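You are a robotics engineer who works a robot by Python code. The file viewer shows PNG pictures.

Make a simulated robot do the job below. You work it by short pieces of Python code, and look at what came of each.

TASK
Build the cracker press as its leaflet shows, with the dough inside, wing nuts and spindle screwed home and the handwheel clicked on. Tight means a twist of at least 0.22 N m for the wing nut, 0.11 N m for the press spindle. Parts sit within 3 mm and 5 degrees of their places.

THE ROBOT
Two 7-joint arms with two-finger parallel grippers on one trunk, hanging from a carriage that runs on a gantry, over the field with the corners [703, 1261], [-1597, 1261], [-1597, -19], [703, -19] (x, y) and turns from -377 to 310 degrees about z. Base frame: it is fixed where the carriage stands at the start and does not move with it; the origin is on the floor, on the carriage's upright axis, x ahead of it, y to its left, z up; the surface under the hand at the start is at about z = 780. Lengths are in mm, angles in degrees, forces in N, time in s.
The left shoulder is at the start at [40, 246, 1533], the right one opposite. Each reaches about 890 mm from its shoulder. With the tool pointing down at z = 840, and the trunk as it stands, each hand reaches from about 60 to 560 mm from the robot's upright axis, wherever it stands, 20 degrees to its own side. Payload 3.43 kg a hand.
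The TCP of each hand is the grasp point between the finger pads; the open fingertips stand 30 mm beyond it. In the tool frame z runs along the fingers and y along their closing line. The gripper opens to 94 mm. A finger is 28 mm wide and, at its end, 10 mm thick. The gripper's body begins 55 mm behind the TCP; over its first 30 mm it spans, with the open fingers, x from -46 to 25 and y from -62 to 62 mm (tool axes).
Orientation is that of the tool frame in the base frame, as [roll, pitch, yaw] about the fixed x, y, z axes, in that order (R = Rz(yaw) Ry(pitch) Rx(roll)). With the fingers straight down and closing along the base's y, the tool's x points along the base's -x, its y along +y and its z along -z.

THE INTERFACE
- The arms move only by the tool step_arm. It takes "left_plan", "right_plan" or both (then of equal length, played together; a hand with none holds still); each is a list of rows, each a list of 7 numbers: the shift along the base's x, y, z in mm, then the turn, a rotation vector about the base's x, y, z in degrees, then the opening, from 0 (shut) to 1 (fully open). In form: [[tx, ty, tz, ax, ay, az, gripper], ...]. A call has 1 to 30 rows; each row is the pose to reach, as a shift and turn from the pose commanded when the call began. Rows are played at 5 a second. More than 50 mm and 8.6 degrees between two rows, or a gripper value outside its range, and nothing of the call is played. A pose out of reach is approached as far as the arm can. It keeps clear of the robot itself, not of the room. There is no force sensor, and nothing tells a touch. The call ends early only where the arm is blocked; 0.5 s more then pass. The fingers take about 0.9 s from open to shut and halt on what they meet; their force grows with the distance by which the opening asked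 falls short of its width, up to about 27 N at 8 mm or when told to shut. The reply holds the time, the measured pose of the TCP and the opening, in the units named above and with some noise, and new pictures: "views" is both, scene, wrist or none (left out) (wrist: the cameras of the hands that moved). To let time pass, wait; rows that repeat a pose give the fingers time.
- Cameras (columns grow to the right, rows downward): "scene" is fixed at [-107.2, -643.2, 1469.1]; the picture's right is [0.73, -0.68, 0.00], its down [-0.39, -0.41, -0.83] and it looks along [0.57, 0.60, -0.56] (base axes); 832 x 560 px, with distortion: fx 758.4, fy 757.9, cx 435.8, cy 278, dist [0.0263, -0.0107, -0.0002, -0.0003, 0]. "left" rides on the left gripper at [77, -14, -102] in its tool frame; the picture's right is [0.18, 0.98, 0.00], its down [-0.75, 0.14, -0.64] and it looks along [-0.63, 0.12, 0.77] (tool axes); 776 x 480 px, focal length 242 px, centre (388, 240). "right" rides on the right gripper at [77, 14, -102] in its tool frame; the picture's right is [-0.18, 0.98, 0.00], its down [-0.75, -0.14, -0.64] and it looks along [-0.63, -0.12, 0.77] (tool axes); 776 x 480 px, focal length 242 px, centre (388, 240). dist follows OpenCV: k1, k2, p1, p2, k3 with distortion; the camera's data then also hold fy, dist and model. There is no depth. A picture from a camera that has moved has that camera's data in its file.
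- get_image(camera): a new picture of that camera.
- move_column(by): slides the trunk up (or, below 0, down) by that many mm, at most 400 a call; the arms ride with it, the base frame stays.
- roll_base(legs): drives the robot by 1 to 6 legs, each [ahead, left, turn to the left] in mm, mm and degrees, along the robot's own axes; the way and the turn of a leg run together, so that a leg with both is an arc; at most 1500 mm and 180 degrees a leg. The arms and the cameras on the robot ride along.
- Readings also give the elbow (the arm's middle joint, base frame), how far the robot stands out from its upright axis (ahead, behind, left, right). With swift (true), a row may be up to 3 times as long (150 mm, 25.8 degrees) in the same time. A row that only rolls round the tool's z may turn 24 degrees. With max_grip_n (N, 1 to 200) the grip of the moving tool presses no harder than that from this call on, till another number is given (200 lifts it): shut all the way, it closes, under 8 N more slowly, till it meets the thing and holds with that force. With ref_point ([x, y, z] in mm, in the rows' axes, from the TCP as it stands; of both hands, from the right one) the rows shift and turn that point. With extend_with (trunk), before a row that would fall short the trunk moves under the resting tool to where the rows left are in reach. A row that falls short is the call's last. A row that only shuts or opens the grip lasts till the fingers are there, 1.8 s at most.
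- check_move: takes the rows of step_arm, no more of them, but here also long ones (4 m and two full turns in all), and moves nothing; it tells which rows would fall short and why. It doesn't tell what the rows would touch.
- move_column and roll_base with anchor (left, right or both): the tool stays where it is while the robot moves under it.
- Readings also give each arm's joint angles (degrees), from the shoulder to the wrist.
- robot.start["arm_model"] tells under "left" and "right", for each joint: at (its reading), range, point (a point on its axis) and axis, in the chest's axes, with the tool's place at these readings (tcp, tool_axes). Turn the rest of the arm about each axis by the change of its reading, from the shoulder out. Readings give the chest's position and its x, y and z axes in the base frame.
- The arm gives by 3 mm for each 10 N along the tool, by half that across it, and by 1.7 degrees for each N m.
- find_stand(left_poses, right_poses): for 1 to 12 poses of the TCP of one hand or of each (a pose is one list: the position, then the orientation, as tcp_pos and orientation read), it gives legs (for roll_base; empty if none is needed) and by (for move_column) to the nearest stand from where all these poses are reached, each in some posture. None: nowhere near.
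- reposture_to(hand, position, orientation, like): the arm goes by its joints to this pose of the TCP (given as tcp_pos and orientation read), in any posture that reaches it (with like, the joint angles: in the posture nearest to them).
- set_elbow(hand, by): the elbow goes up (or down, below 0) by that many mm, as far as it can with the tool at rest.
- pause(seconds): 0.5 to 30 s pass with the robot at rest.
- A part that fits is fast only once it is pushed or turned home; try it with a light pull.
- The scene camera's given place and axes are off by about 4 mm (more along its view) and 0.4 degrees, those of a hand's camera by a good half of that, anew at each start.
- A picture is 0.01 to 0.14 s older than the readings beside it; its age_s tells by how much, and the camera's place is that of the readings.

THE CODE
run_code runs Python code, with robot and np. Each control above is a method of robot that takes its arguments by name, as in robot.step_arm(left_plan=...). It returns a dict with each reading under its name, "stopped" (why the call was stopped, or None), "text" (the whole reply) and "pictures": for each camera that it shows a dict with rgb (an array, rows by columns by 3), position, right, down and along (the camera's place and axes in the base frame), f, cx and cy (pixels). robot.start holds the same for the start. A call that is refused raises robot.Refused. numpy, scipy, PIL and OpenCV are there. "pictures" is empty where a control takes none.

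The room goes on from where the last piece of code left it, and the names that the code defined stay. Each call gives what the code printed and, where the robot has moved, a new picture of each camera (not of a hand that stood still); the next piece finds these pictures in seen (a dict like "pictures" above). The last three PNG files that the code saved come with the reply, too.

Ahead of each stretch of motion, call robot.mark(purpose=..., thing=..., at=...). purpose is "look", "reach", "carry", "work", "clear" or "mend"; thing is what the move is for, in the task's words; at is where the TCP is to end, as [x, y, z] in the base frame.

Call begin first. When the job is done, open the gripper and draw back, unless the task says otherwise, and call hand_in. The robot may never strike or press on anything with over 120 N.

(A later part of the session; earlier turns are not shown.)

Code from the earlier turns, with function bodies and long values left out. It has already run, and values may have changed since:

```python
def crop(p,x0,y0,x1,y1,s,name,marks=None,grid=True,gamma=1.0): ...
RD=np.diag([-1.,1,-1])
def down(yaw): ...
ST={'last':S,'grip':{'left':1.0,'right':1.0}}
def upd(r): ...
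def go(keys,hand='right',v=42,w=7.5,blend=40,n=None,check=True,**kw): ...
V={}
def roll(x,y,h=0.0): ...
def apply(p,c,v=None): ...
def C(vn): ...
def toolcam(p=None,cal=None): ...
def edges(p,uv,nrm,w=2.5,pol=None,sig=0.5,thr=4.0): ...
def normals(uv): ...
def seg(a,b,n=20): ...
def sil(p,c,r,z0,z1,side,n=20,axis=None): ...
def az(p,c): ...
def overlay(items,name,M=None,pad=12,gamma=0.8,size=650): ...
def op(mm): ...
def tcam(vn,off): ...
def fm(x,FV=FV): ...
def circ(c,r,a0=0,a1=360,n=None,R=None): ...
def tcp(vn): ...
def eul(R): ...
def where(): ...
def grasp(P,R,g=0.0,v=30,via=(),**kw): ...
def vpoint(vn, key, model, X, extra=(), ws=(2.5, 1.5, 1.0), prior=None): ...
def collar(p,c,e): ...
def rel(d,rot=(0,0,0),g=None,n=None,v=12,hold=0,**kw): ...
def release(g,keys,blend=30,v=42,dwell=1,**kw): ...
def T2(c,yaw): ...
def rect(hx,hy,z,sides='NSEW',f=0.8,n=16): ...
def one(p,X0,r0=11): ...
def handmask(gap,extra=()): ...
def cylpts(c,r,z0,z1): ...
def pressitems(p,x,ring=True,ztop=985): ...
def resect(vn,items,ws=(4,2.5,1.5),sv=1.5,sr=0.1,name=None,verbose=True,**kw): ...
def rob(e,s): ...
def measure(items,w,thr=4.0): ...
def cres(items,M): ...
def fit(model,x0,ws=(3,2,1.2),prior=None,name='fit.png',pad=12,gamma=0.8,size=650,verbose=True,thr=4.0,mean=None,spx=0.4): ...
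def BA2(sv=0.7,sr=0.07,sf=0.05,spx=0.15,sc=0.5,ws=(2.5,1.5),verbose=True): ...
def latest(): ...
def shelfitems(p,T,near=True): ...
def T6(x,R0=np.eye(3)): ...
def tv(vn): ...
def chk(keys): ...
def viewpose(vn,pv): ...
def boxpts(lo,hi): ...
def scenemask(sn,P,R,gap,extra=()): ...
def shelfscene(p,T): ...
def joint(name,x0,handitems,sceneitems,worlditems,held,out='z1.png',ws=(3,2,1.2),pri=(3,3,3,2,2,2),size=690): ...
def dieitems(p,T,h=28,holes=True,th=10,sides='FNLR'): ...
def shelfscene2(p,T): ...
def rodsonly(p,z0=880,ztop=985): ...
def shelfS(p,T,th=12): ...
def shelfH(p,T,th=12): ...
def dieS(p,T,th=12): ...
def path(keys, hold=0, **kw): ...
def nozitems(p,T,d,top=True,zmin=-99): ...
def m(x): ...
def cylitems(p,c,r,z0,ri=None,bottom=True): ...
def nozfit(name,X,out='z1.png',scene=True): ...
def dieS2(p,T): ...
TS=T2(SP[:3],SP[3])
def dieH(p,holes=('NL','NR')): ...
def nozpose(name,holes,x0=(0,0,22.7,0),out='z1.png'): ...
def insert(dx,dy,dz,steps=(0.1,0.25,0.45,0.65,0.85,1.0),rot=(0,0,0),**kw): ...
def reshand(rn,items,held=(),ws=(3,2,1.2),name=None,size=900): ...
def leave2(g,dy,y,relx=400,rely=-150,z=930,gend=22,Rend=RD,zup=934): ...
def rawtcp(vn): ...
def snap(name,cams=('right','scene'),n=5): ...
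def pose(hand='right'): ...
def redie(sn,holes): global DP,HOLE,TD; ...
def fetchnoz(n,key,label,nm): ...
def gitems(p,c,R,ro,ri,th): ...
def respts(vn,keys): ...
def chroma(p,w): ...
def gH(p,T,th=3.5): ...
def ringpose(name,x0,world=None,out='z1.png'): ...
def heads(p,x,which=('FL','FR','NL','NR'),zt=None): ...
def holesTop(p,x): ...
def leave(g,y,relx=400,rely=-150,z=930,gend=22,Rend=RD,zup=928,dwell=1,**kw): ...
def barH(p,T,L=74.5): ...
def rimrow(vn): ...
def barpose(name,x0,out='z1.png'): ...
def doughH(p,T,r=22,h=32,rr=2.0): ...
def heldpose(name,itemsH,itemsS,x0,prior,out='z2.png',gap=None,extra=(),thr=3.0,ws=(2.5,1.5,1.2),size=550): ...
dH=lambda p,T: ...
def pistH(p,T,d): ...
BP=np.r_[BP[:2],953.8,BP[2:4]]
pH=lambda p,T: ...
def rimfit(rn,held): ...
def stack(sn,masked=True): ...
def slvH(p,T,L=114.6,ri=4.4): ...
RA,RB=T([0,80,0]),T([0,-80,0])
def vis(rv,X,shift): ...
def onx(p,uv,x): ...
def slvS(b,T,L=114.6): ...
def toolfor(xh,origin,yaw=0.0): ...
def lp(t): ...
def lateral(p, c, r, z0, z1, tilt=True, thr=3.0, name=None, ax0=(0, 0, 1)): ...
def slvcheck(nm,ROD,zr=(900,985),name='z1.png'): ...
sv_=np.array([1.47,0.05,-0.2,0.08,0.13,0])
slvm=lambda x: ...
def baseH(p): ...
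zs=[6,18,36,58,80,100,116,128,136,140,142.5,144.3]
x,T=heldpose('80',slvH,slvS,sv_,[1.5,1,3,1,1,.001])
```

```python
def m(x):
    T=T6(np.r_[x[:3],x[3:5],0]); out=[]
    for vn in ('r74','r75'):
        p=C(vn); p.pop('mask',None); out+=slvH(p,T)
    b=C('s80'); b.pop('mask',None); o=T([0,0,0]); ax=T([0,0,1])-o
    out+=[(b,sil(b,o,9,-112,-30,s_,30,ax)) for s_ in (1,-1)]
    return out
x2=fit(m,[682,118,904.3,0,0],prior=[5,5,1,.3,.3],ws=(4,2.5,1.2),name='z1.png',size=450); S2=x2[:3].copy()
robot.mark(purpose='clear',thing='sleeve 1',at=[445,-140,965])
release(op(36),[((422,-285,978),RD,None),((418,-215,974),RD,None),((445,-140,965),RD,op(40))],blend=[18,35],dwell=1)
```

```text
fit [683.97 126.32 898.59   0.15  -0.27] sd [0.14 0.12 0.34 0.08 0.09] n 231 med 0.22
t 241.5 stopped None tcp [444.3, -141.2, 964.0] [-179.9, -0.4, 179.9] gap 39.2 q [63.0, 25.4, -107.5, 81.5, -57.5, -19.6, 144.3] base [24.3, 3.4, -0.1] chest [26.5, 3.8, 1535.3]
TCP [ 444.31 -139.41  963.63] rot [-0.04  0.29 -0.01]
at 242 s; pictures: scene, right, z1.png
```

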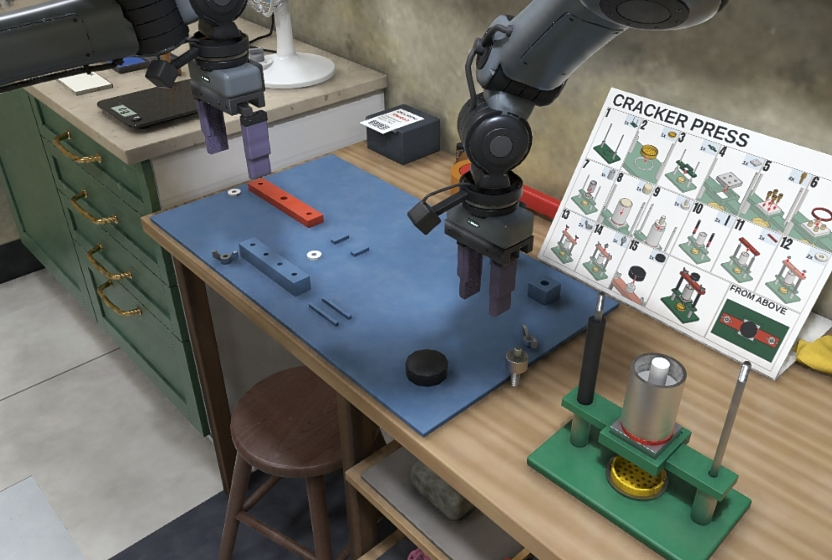

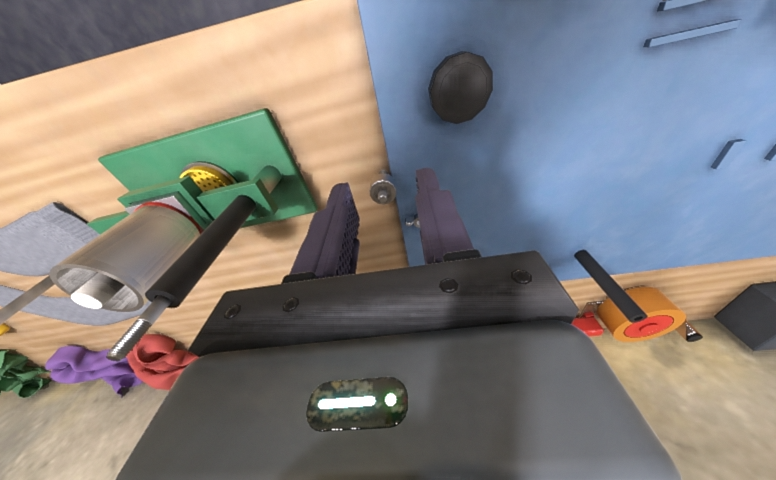

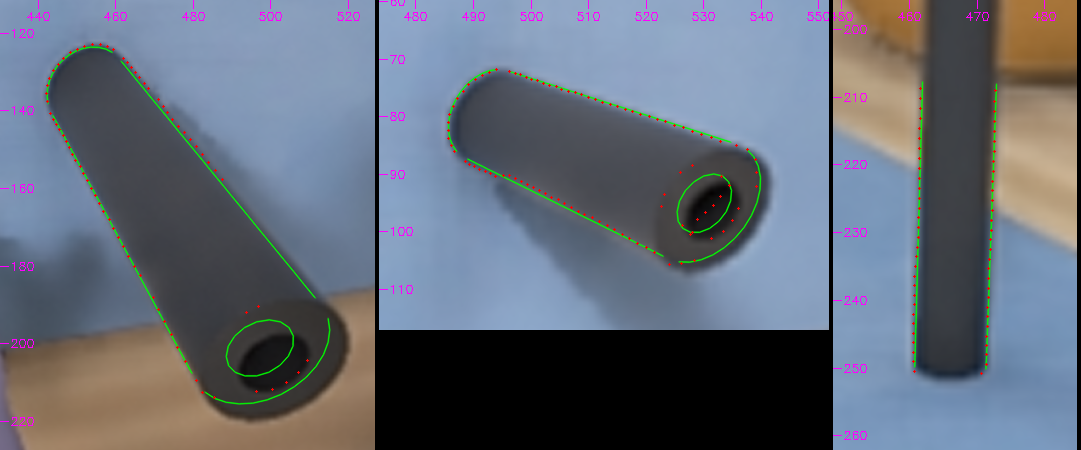

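```python
x2=fit(m,[682.5,125.3,904.3,0,0],prior=[5,5,.5,.3,.3],ws=(2.5,1.5,1.2),name='z1.png',size=450); S2=x2[:3].copy()
robot.mark(purpose='reach',thing='sleeve 2',at=[float(S2[0]),float(S2[1]),904.5])
roll(262,S2[1]+143); snap('81'); where()
def m(x):
    T=T6(np.r_[x[:3],x[3:5],0]); p=C('r81'); p['mask']=handmask(39.2); return slvH(p,T)
x3=fit(m,x2,prior=[3,3,.3,.15,.15],ws=(3,2,1.2),name='z2.png',size=450)
```

```text
fit [684.37 126.68 902.4   -0.28   0.25] sd [0.11 0.1  0.18 0.07 0.09] n 262 med 0.24
t 244.1 stopped None tcp [684.2, 129.4, 964.0] [180.0, -0.3, -179.7] gap 39.2 q [63.0, 25.4, -107.5, 81.6, -57.4, -19.7, 144.3] base [262.2, 269.4, 0.2] chest [265.2, 269.9, 1535.7]
TCP [683.69 130.69 963.81] rot [0.1  0.36 0.26]
fit [683.38 126.27 902.61  -0.2    0.39] sd [0.15 0.09 0.29 0.08 0.08] n 106 med 0.23
at 244 s; pictures: scene, right, left, z1.png, z2.png
```

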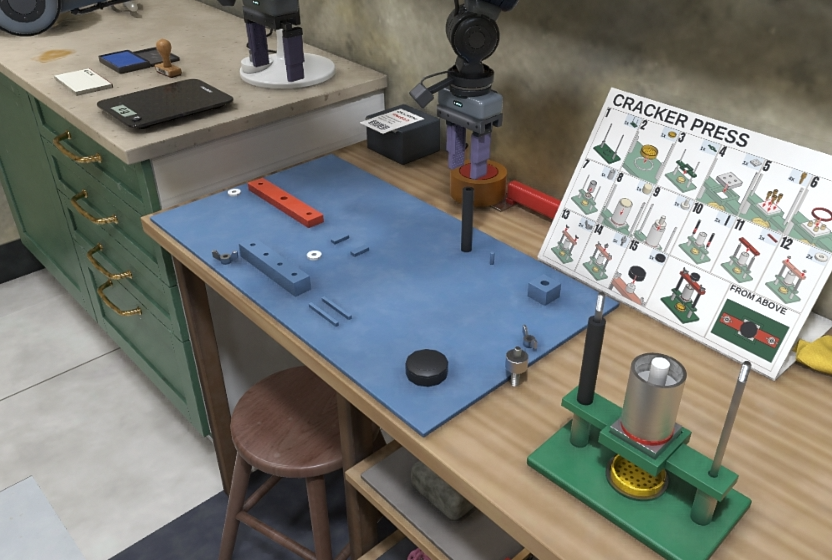

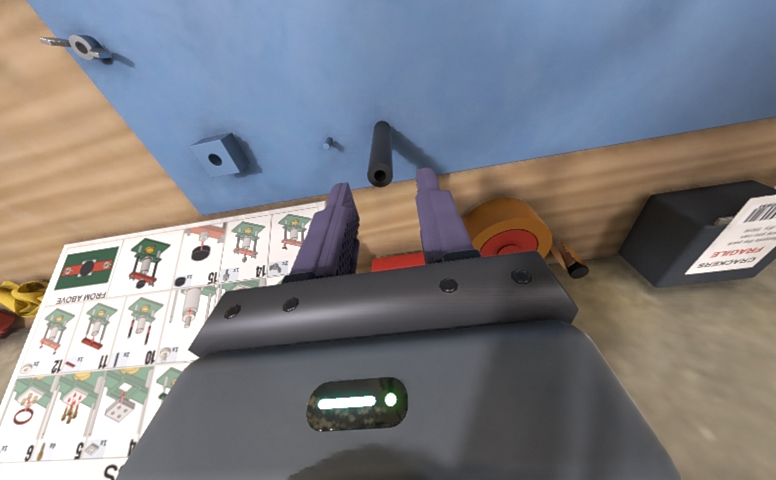

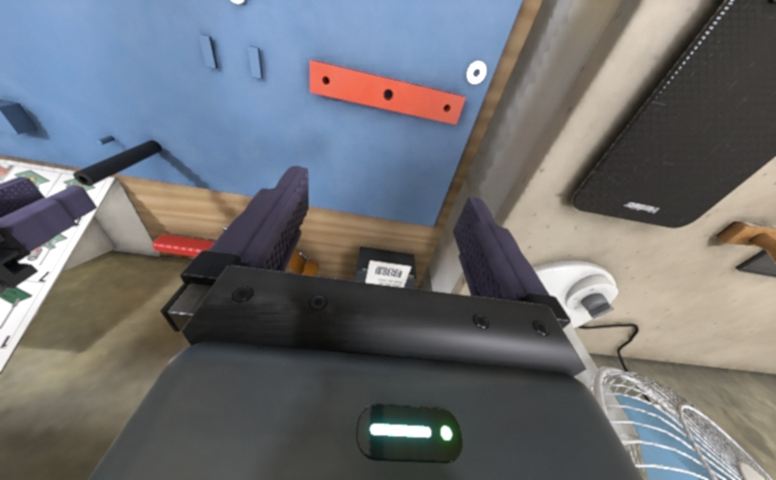

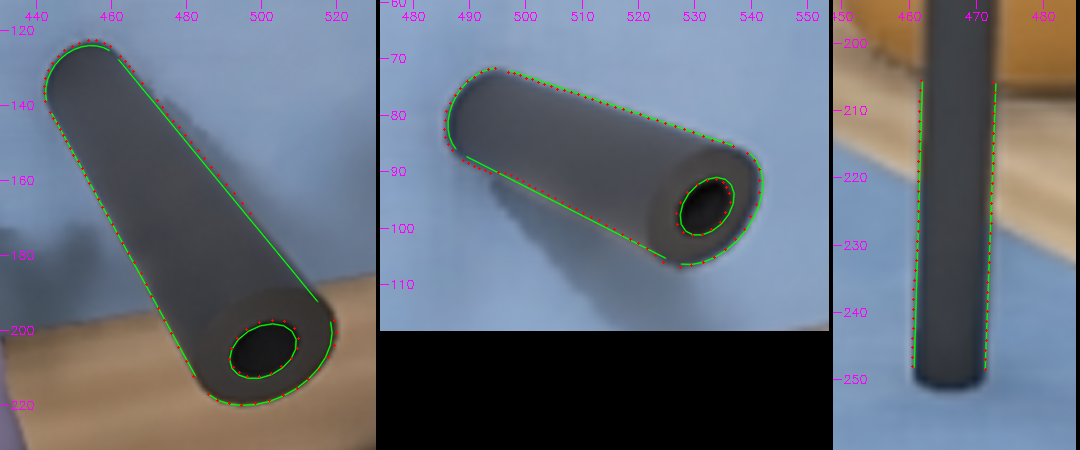

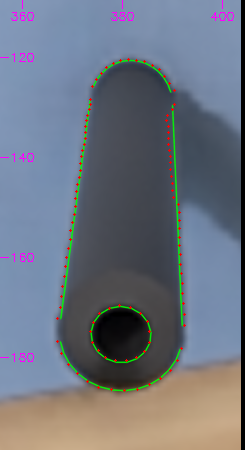

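```python
grasp(np.array([683.3,126.0,904.3]),RD,via=[((683.4,126.5,935),RD,None)],v=28,views='none')
snap('82'); V['r82']['mask']=handmask(18.3)
sv2,T=heldpose('82',slvH,None,[0.3,0,0.5,0.08,0.1,0],[3,1,1,.3,1,.001],ws=(3,2,1.2)); print('bottom',T([0,0,-114.6]))
```

```text
t 246.7 stopped None tcp [682.7, 123.7, 903.8] [-179.7, 0.0, 179.9] gap 18.3 q [57.1, 21.5, -108.8, 70.2, -50.6, -18.9, 137.7] base [262.5, 269.7, 0.2] chest [265.5, 270.1, 1535.7]
TCP [683.39 124.75 904.37] rot [-0.24 -0.04 -0.1 ]
fit [ 0.48  0.11  0.24 -0.1   0.09  0.  ] sd [0.5  0.18 0.66 0.1  0.18 0.  ] n 65 med 0.16
origin [682.91 124.86 904.13] tilt [-0.14  0.05 -0.1 ]
bottom [682.8  124.57 789.53]
at 247 s; pictures: scene, right, z2.png
```

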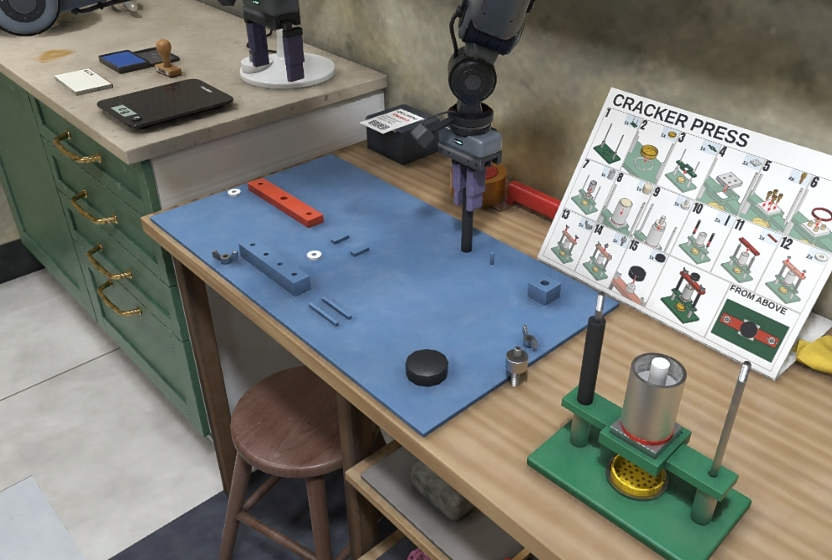

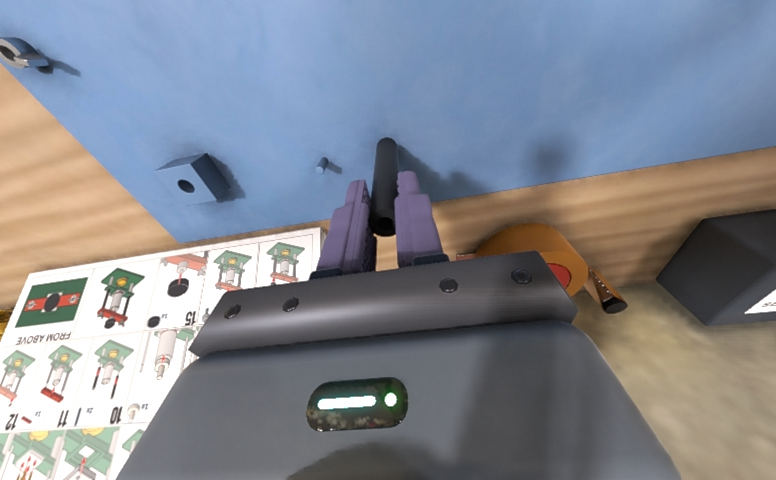

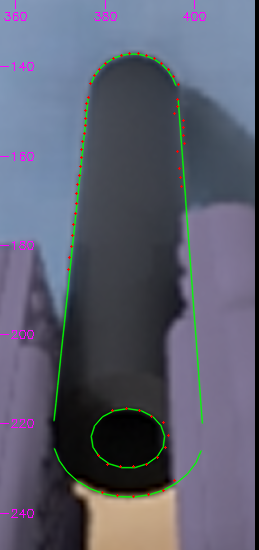

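```python
robot.mark(purpose='carry',thing='sleeve 2',at=[float(RB[0]),float(RB[1]),976])
P,R=pose(); bx,by,_=ST['last']['robot x, y, heading']
r=go([((P[0],P[1]+0.4,P[2]+62),None,None),((bx+372,by-205,990),RD,None)],blend=[28],v=34,views='none'); print(ST['chk'][:100])
snap('83'); V['r83']['mask']=handmask(18.3)
sv2b,T=heldpose('83',slvH,None,sv2,[3,1,1,.3,1,.001],ws=(3,2,1.2))
assert r['stopped'] is None and 17<r['right_finger_gap']<19.5 and abs(sv2b[2]-sv2[2])<2
roll(25,0)
snap('84'); where()
sv2c,T=heldpose('84',slvH,slvS,sv2b,[3,1,1,.3,1,.001],ws=(3,2,1.2))
```

```text
t 248.4 stopped None tcp [634.5, 62.8, 991.7] [179.9, 0.0, -179.9] gap 18.3 q [64.2, 40.0, -108.8, 98.5, -56.7, -24.3, 144.7] base [262.5, 269.8, 0.2] chest [265.6, 270.2, 1536.1]
every row is in reach
fit [ 1.02  0.18 -0.48 -0.15 -0.09  0.  ] sd [0.48 0.15 0.63 0.09 0.17 0.  ] n 66 med 0.14
origin [634.01  64.64 991.24] tilt [ 0.31 -0.12  0.22]
t 250.9 stopped None tcp [401.9, -209.2, 990.4] [179.9, 0.0, 179.8] gap 18.3 q [64.2, 39.9, -108.8, 98.5, -56.8, -24.3, 144.7] base [35.6, -0.3, -0.0] chest [32.5, -0.2, 1536.1]
TCP [ 401.72 -208.21  989.89] rot [0.14 0.   0.04]
fit [ 0.15  0.15  0.69 -0.06  0.15  0.  ] sd [0.17 0.13 0.21 0.09 0.09 0.  ] n 133 med 0.18
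origin [ 401.58 -208.06  989.2 ] tilt [0.21 0.16 0.04]
at 251 s; pictures: scene, right, left, z2.png
```

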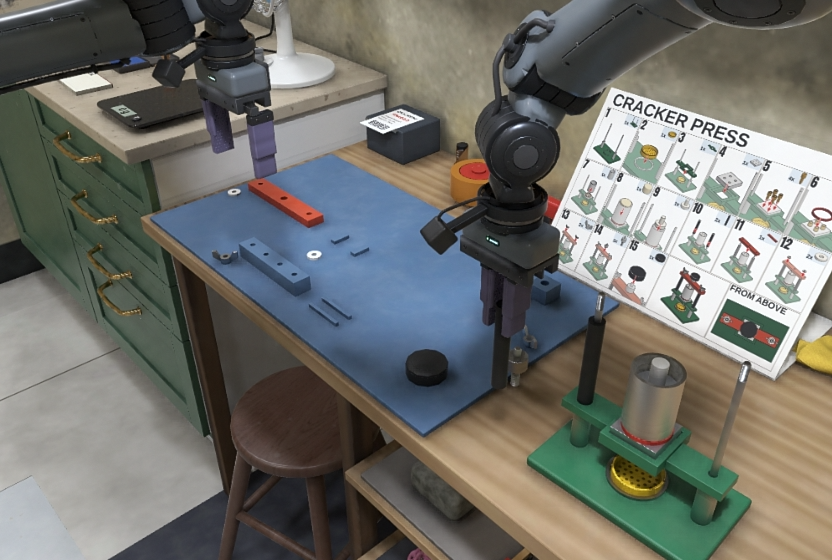

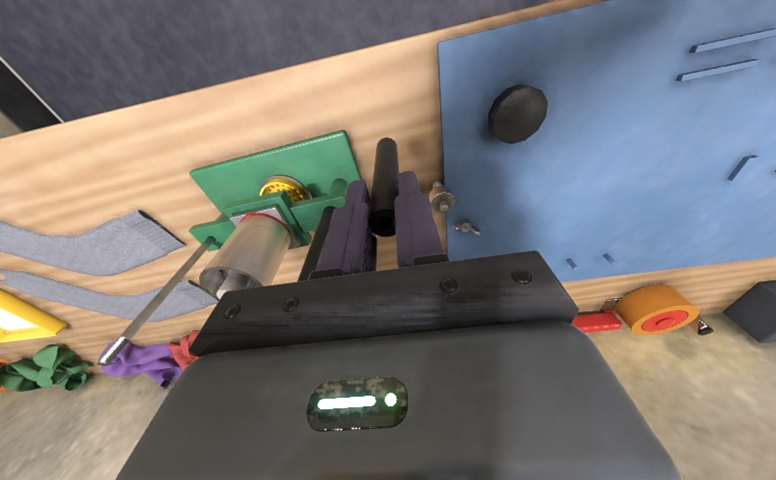

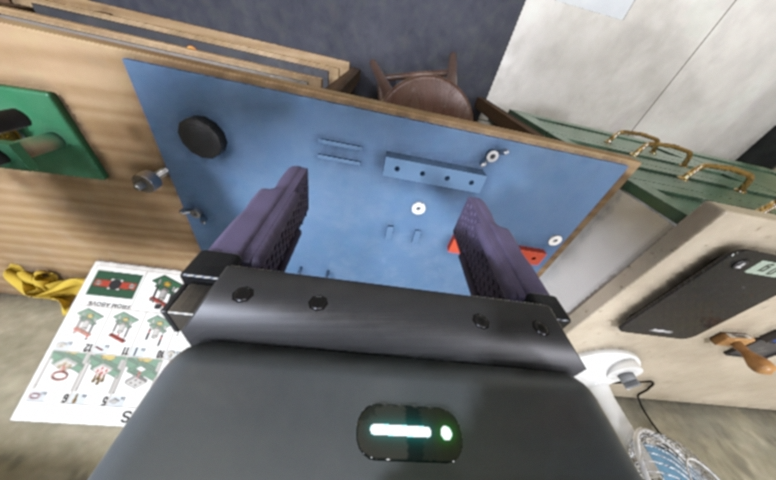

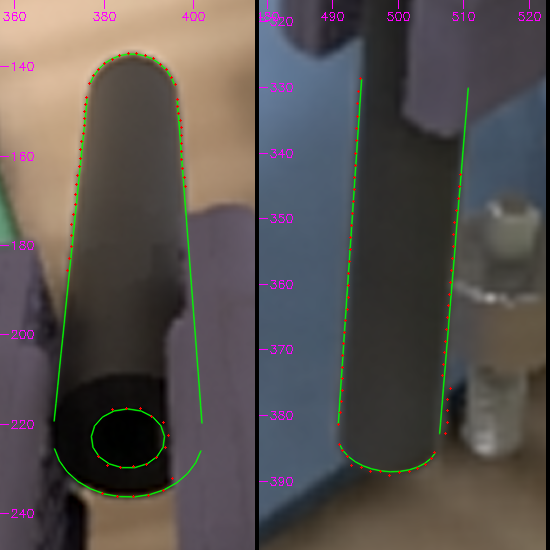

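```python
sv_=np.array([0.3,0.15,0.4,-0.08,0.12,0])
Pt,Rt=toolfor(sv_,[RB[0]-0.3,RB[1]-0.3,1012.3+114.6+6])
r=go([((408,-330,1100),None,None),((450,-425,1146),Rt,None),((Pt[0],Pt[1],1146),Rt,None),(Pt,Rt,None)],v=32,blend=[50,15,6],views='none'); print(ST['chk'][:100])
snap('85'); where()
P,R=reshand('r85',lambda p:rodsonly(p,z0=875,ztop=1005)[:2]+shelfH(p,TS,11.2)[:8]+barH(p,T6(np.r_[BP,0]),74.4)[:2],slvm(sv_),name='z2.png')
o=slvcheck('85',np.array(RB))
```

```text
t 254.3 stopped None tcp [475.3, -445.9, 1132.4] [-179.8, 0.3, 179.9] gap 18.3 q [82.7, 67.1, -104.9, 94.0, -68.4, -4.5, 116.6] base [35.3, -0.7, -0.0] chest [32.3, 0.2, 1535.0]
every row is in reach
TCP [ 474.74 -444.53 1133.07] rot [ 0.02 -0.31 -0.06]
fit [ 0.22  0.22 -0.76  0.03 -0.01 -0.06] sd [0.29 0.27 0.32 0.05 0.05 0.05] n 162 med 0.23
TCP [ 474.97 -444.35 1132.32] [ 0.05 -0.33 -0.12]
model bottom [ 475.09 -443.93 1017.32] minus rod [0.65 0.55] lean [-0.21 -0.13]
e [-0.2  -0.98] sleeve [-0.24  0.51 -0.23] [0.09 0.14 0.05] rod [0.22 0.08 0.15] [0.16 0.13 0.05] off -1.13
e [ 0.32 -0.95] sleeve [ 0.92 -0.6   0.6 ] [0.11 0.14 0.06] rod [-0.03 -0.01  0.13] [0.13 0.1  0.05] off 0.64
sleeve minus rod (x,y) [3.37 0.47]
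at 254 s; pictures: scene, right, z2.png, z1.png
```

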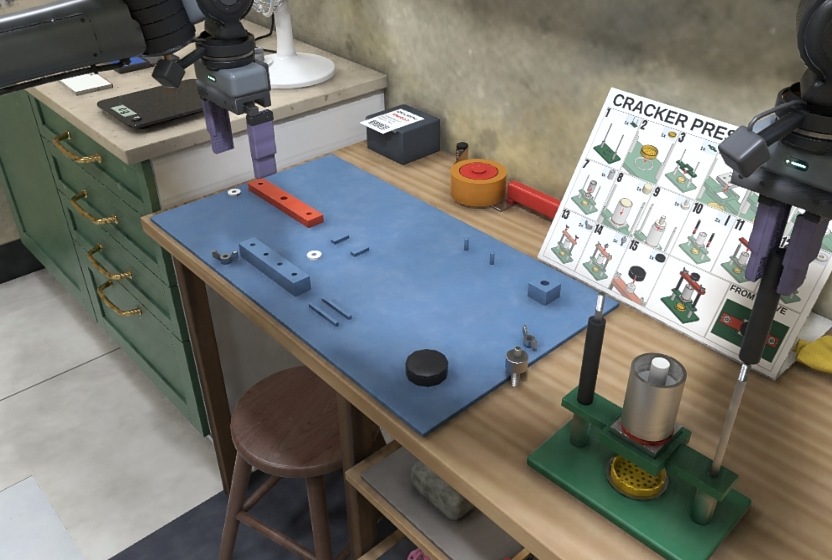

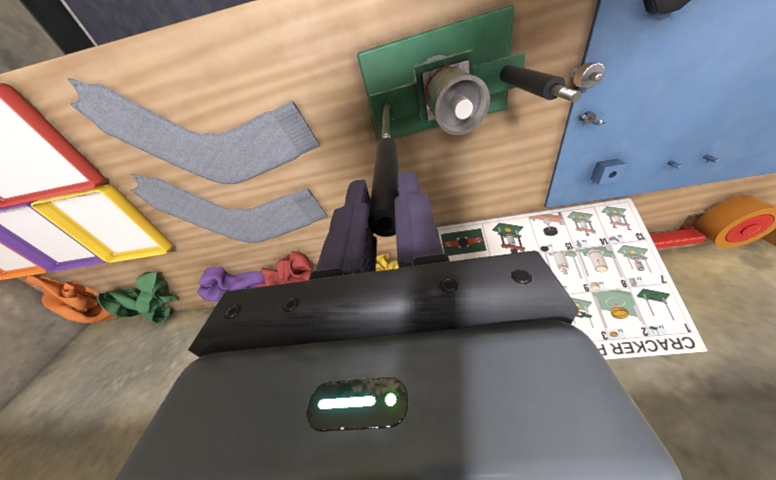

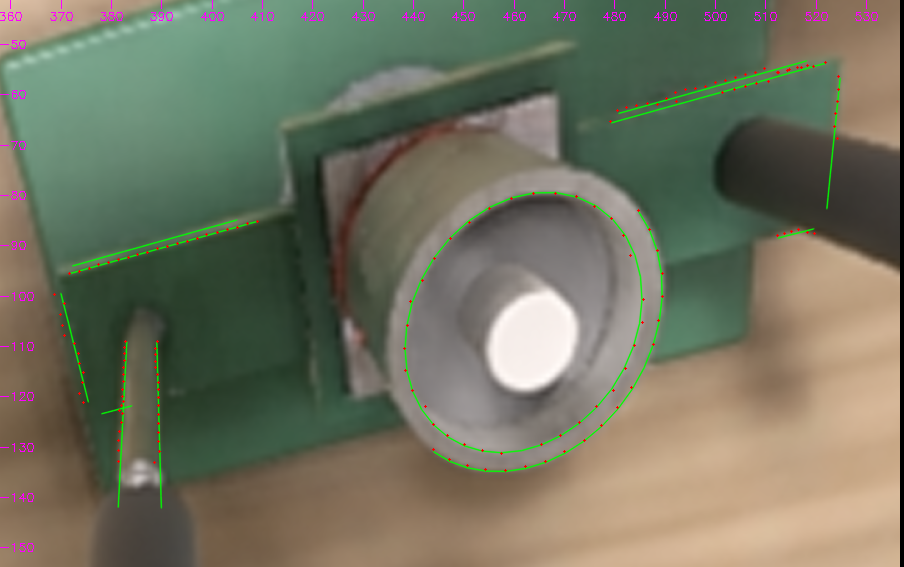

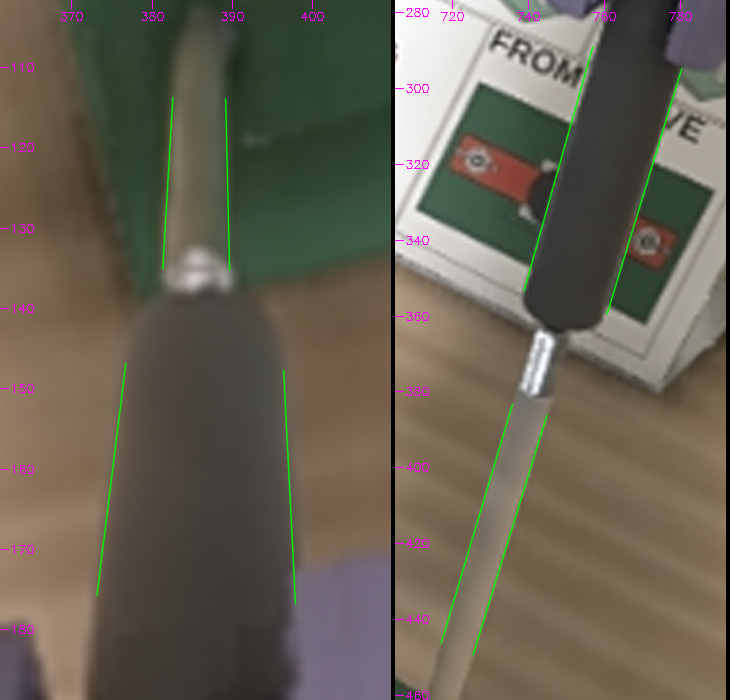

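```python
cx,cy=-0.8,-0.15
path([[cx,cy,-2,-0.05,0.1,0],[cx,cy,-4.5,-0.05,0.1,0],[cx,cy,-6.5,-0.05,0.1,0],[cx,cy,-9,-0.05,0.1,0],[cx,cy,-12.5,-0.05,0.1,0]])
snap('86'); where()
P,R=reshand('r86',lambda p:rodsonly(p,z0=875,ztop=1000)[:2]+shelfH(p,TS,11.2)[:8]+barH(p,T6(np.r_[BP,0]),74.4)[:2],slvm(sv_))
o=slvcheck('86',np.array(RB))
V['r86']['mask']=handmask(18.3); x,T=heldpose('86',slvH,None,sv_,[1.5,1,3,1,1,.001])
```

```text
t 255.8 stopped None tcp [473.9, -445.8, 1120.1] [-179.8, 0.3, 179.9] gap 18.3 q [81.2, 66.6, -105.2, 93.2, -66.8, -5.0, 116.2] base [35.3, -0.7, -0.0] chest [32.3, 0.1, 1535.0]
TCP [ 473.31 -444.81 1119.84] rot [-0.09 -0.31  0.05]
TCP [ 473.31 -444.81 1119.84] rot [-0.09 -0.31  0.05]
fit [ 0.09  0.84  0.08  0.08 -0.02 -0.06] sd [0.28 0.27 0.32 0.05 0.05 0.05] n 159 med 0.24
TCP [ 473.41 -443.91 1119.92] [-0.01 -0.33 -0.  ]
model bottom [ 473.53 -443.63 1004.92] minus rod [-0.91  0.86] lean [-0.21 -0.07]
e [-0.2  -0.98] sleeve [-0.33  0.59 -0.28] [0.08 0.13 0.04] rod [0.31 0.14 0.17] [0.18 0.14 0.05] off -1.30
e [ 0.32 -0.95] sleeve [ 0.59 -0.08  0.29] [0.11 0.14 0.06] rod [-0.03 -0.01  0.12] [0.13 0.1  0.05] off -0.49
sleeve minus rod (x,y) [1.48 1.02]
fit [ 0.29  0.18  0.54 -0.01  0.2   0.  ] sd [0.58 0.18 0.76 0.11 0.21 0.  ] n 63 med 0.21
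origin [ 473.12 -443.73 1119.38] tilt [-0.   -0.13 -0.  ]
at 256 s; pictures: scene, right, z1.png, z2.png
```

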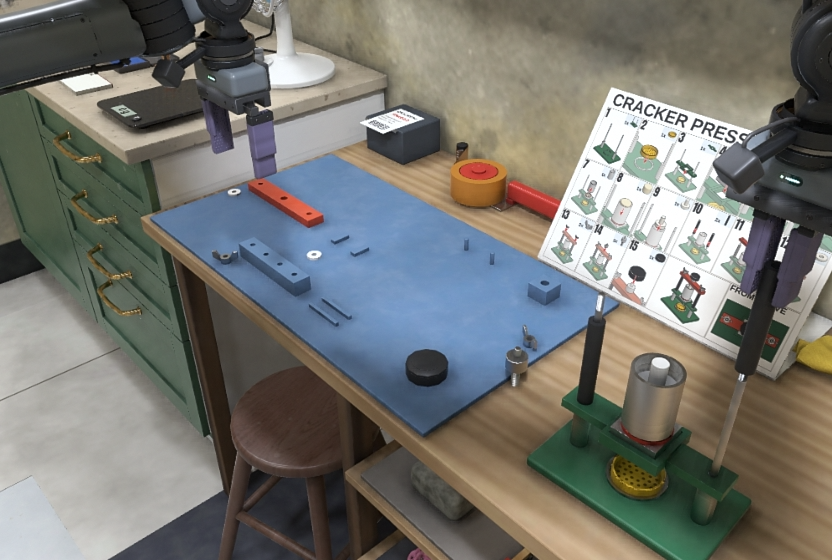

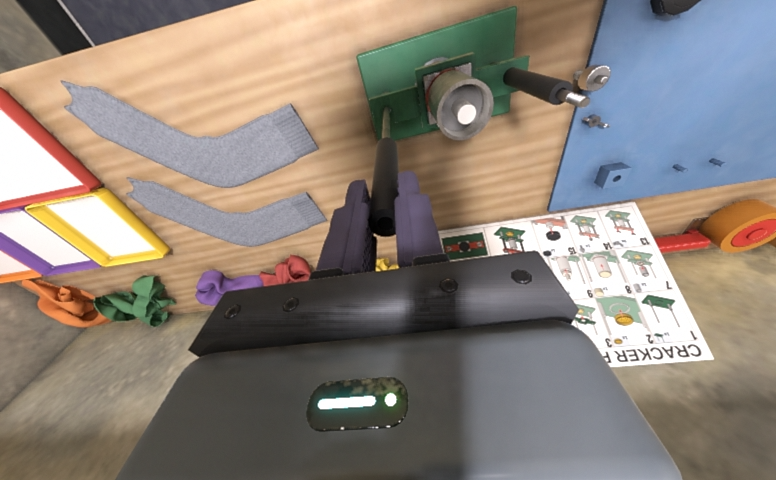

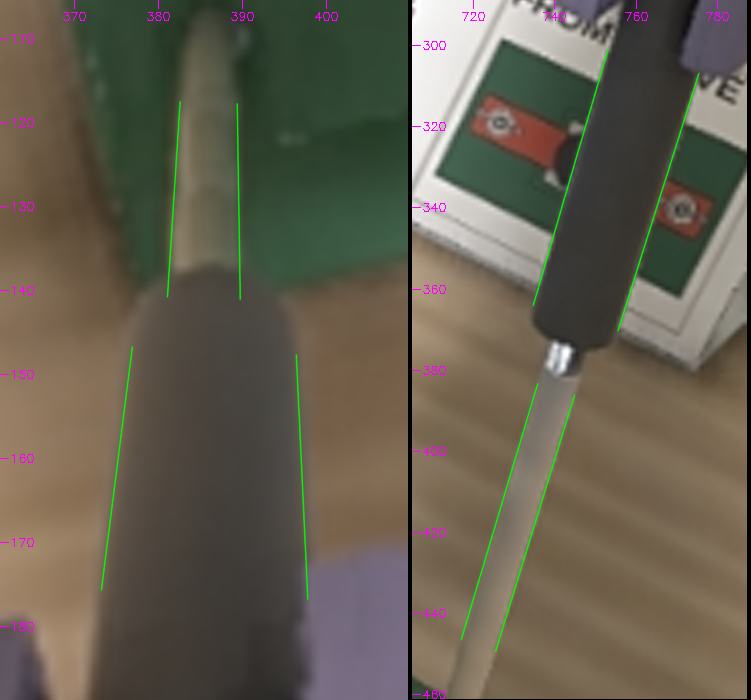

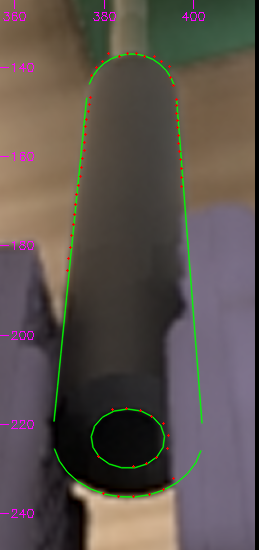

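```python
path([[0.6*min(1,z/40),-0.4*min(1,z/40),-z,0,0.15*min(1,z/40),0] for z in zs])
snap('87'); where()
x,T=heldpose('87',slvH,slvS,sv_,[1.5,1,3,1,1,.001]); print('bottom',T([0,0,-114.6]))
```

```text
t 258.4 stopped None tcp [474.4, -446.1, 977.8] [-179.6, -0.2, 179.9] gap 18.3 q [65.6, 54.2, -109.3, 73.6, -48.9, -3.6, 110.8] base [35.3, -0.7, -0.0] chest [33.0, -0.4, 1535.9]
TCP [ 474.46 -445.09  977.61] rot [-0.35  0.22 -0.17]
TCP [ 474.46 -445.09  977.61] rot [-0.35  0.22 -0.17]
fit [ 0.76  0.39 -0.13  0.1   0.67 -0.  ] sd [0.19 0.13 0.22 0.1  0.11 0.  ] n 125 med 0.14
origin [ 473.69 -444.7   977.75] tilt [-0.45  0.89 -0.18]
bottom [ 471.92 -445.6   863.16]
at 258 s; pictures: scene, right, z2.png
```

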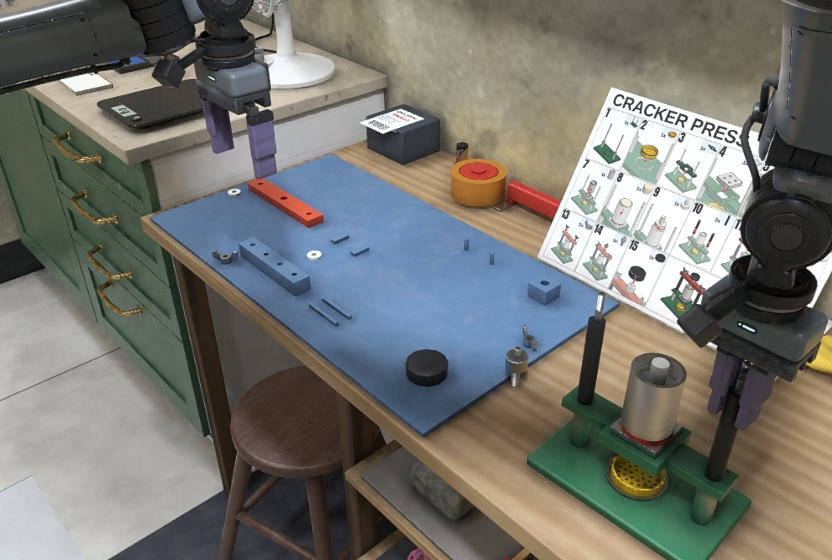

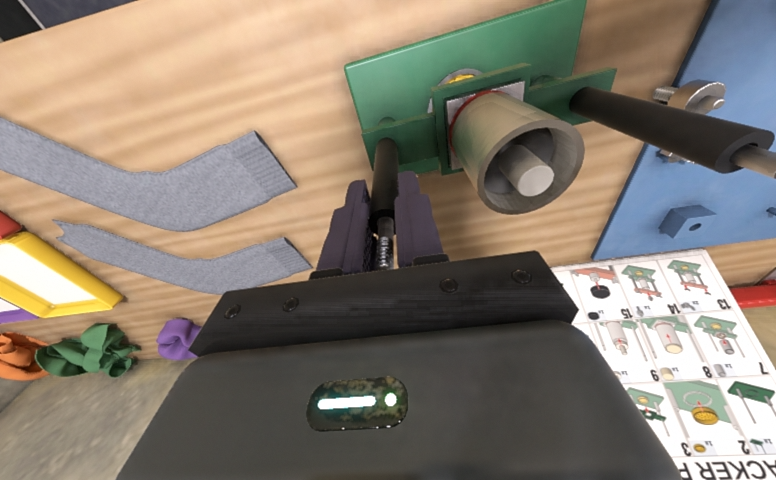

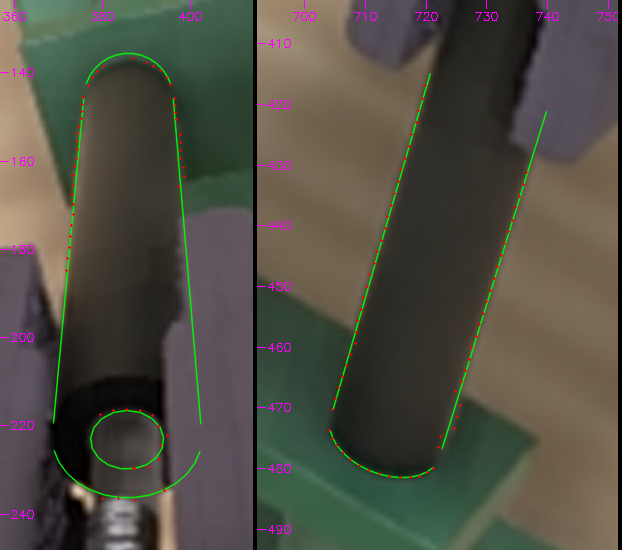

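```python
robot.mark(purpose='clear',thing='sleeve 2',at=[452,-140,915])
bx,by,_=ST['last']['robot x, y, heading']
release(op(36),[((428,-446,979),RD,None),((388,-380,975),down(14),None),((390,-235,945),down(60),op(50)),((bx+417,by-140,915),down(90),op(58))],blend=[18,40,45],dwell=1)
snap('88')
```

```text
t 262.5 stopped None tcp [452.0, -139.8, 914.7] [179.7, 0.0, -89.8] gap 56.9 q [65.3, 17.5, -122.6, 72.6, -45.6, -11.5, 57.2] base [35.3, -0.7, -0.0] chest [33.0, -0.5, 1536.6]
TCP [ 451.5  -138.13  914.64] rot [ 0.24  0.32 90.24]
at 263 s; pictures: scene, right
```

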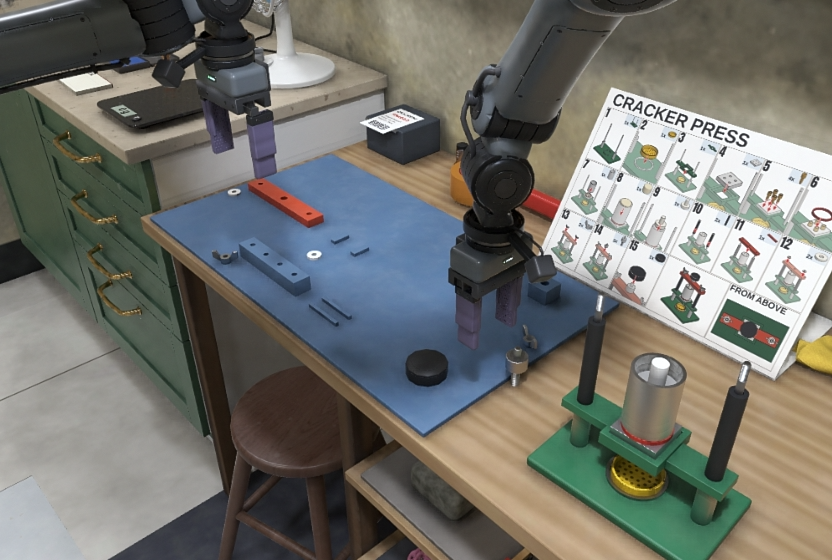

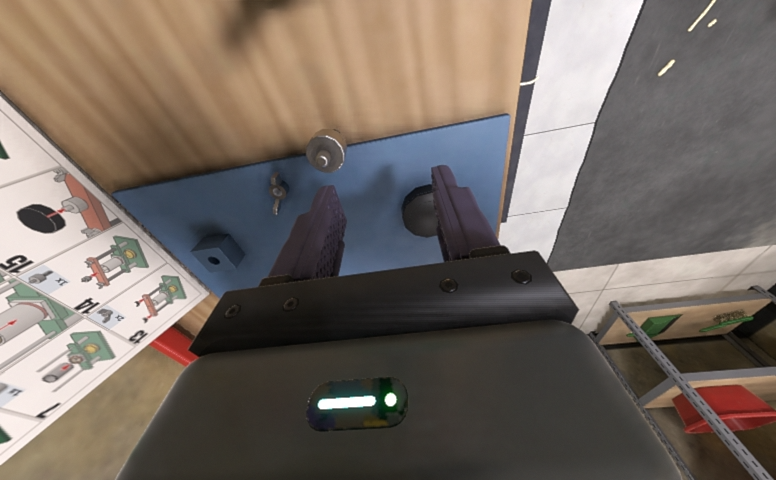

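```python
robot.mark(purpose='reach',thing='crossbar',at=[542.6,466,821])
roll(125,604); snap('89'); where()
o=crop(V['s88'],570,190,832,380,5,'a.png',grid=False)
o=crop(V['s89'],560,200,800,380,6,'b.png',grid=False)
```

```text
t 266.2 stopped None tcp [542.9, 466.0, 915.3] [179.8, 0.1, -89.9] gap 56.9 q [65.3, 17.5, -122.6, 72.6, -45.6, -11.5, 57.3] base [118.0, 602.8, -0.1] chest [122.7, 606.1, 1536.1]
TCP [542.01 467.03 914.8 ] rot [ 0.21  0.07 90.16]
at 266 s; pictures: scene, right, left, a.png, b.png
```

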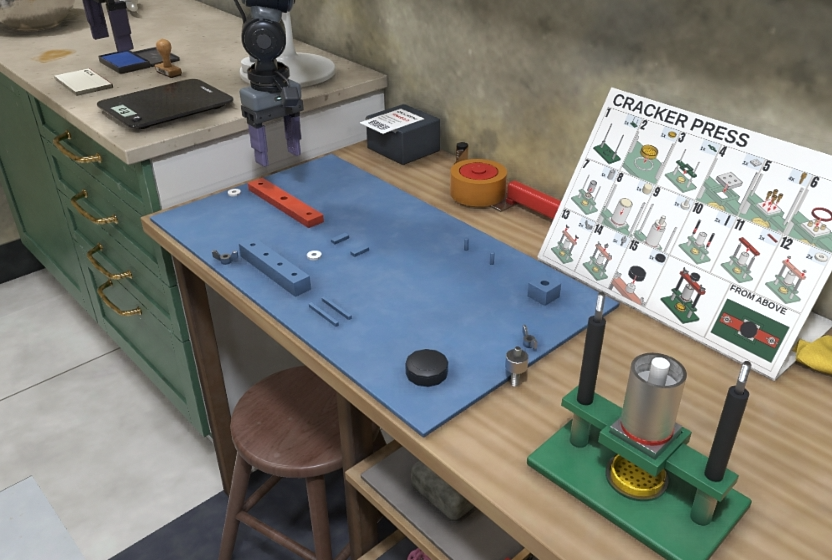

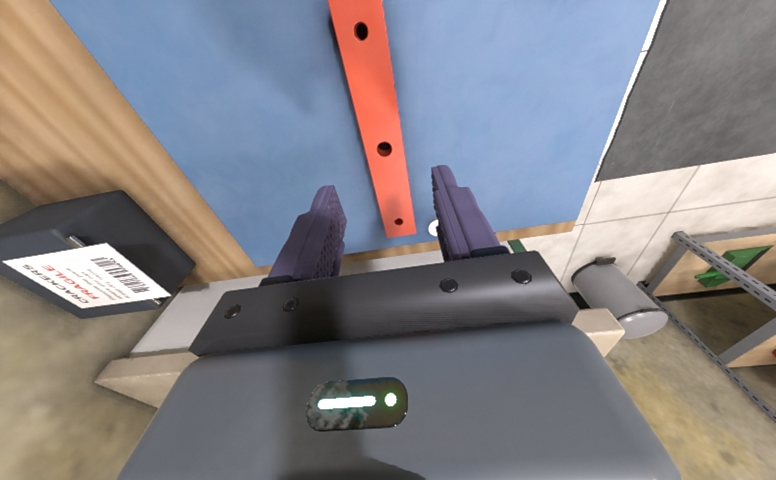

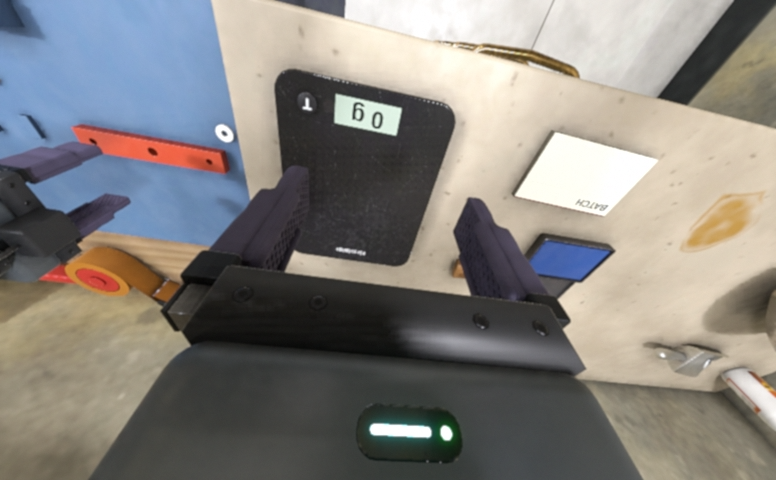

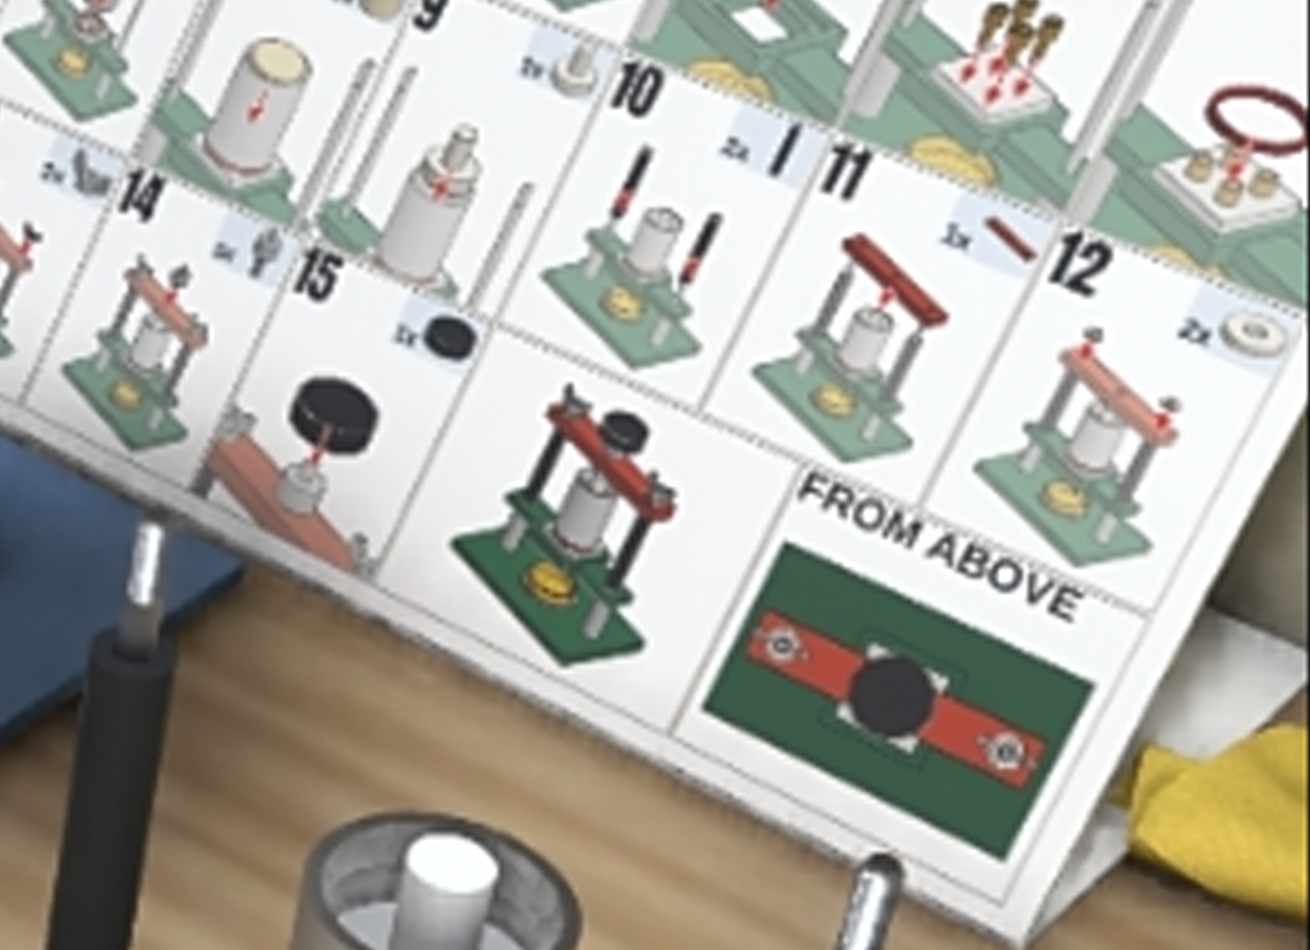

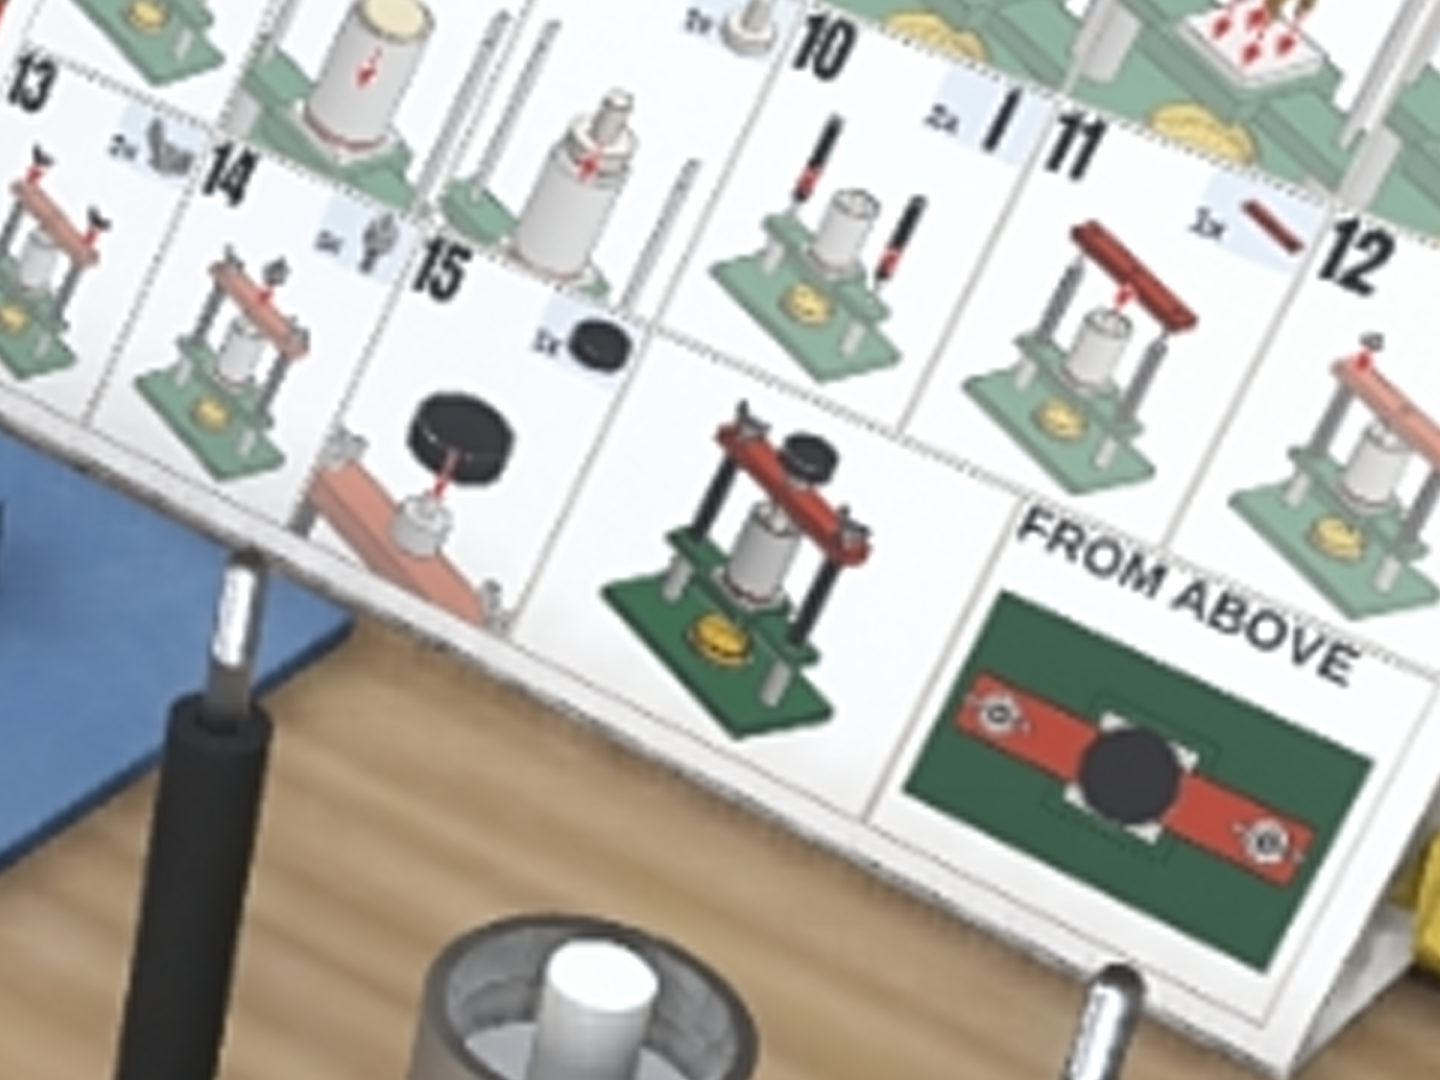

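```python
def barI(p,T,hw=18,hl=100,re=4.6,rc=5.5,parts='sehc'):
    out=[]
    if 's' in parts: out+=[(p,T(seg([s_*hw,-hl*.95,0],[s_*hw,hl*.95,0],50))) for s_ in (-1,1)]
    if 'e' in parts: out+=[(p,T(seg([-hw*.8,s_*hl,0],[hw*.8,s_*hl,0],12))) for s_ in (-1,1)]
    if 'h' in parts: out+=[(p,T(circ([0,s_*80,0],re,n=20))) for s_ in (-1,1)]
    if 'c' in parts: out+=[(p,T(circ([0,0,0],rc,n=20)))]
    return out
def barS(b,T,hw=18,hl=100,th=15,hs=1):
    return [(b,T(seg([hw,-hl*.95,0],[hw,hl*.95,0],40))),(b,T(seg([-hw,-hl*.95,-th],[-hw,hl*.95,-th],40))),(b,T(seg([-hw*.8,hl,0],[hw*.8,hl,0],10))),(b,T(seg([-hw*.8,-hl,-th],[hw*.8,-hl,-th],10)))]
def m(x):
    T=T2(x[:3],x[3]); p=C('r89'); p['mask']=handmask(56.9); b=C('s88'); b.pop('mask',None)
    return barI(p,T,x[4],x[5],x[6],x[7])+barS(b,T,x[4],x[5],x[8])
xb=fit(m,[542.6,466,804,0.2,18,100,4.6,5.5,15],prior=[2,2,2,1,3,5,1,1,3],ws=(4,2.5,1.2),name='z1.png',size=700)
```

```text
fit [543.25 465.89 804.44   0.12  16.94 100.03   4.65   6.48  15.09] sd [0.04 0.07 0.16 0.03 0.04 0.2  0.06 0.08 0.24] n 263 med 0.06
at 266 s; pictures: z1.png
```

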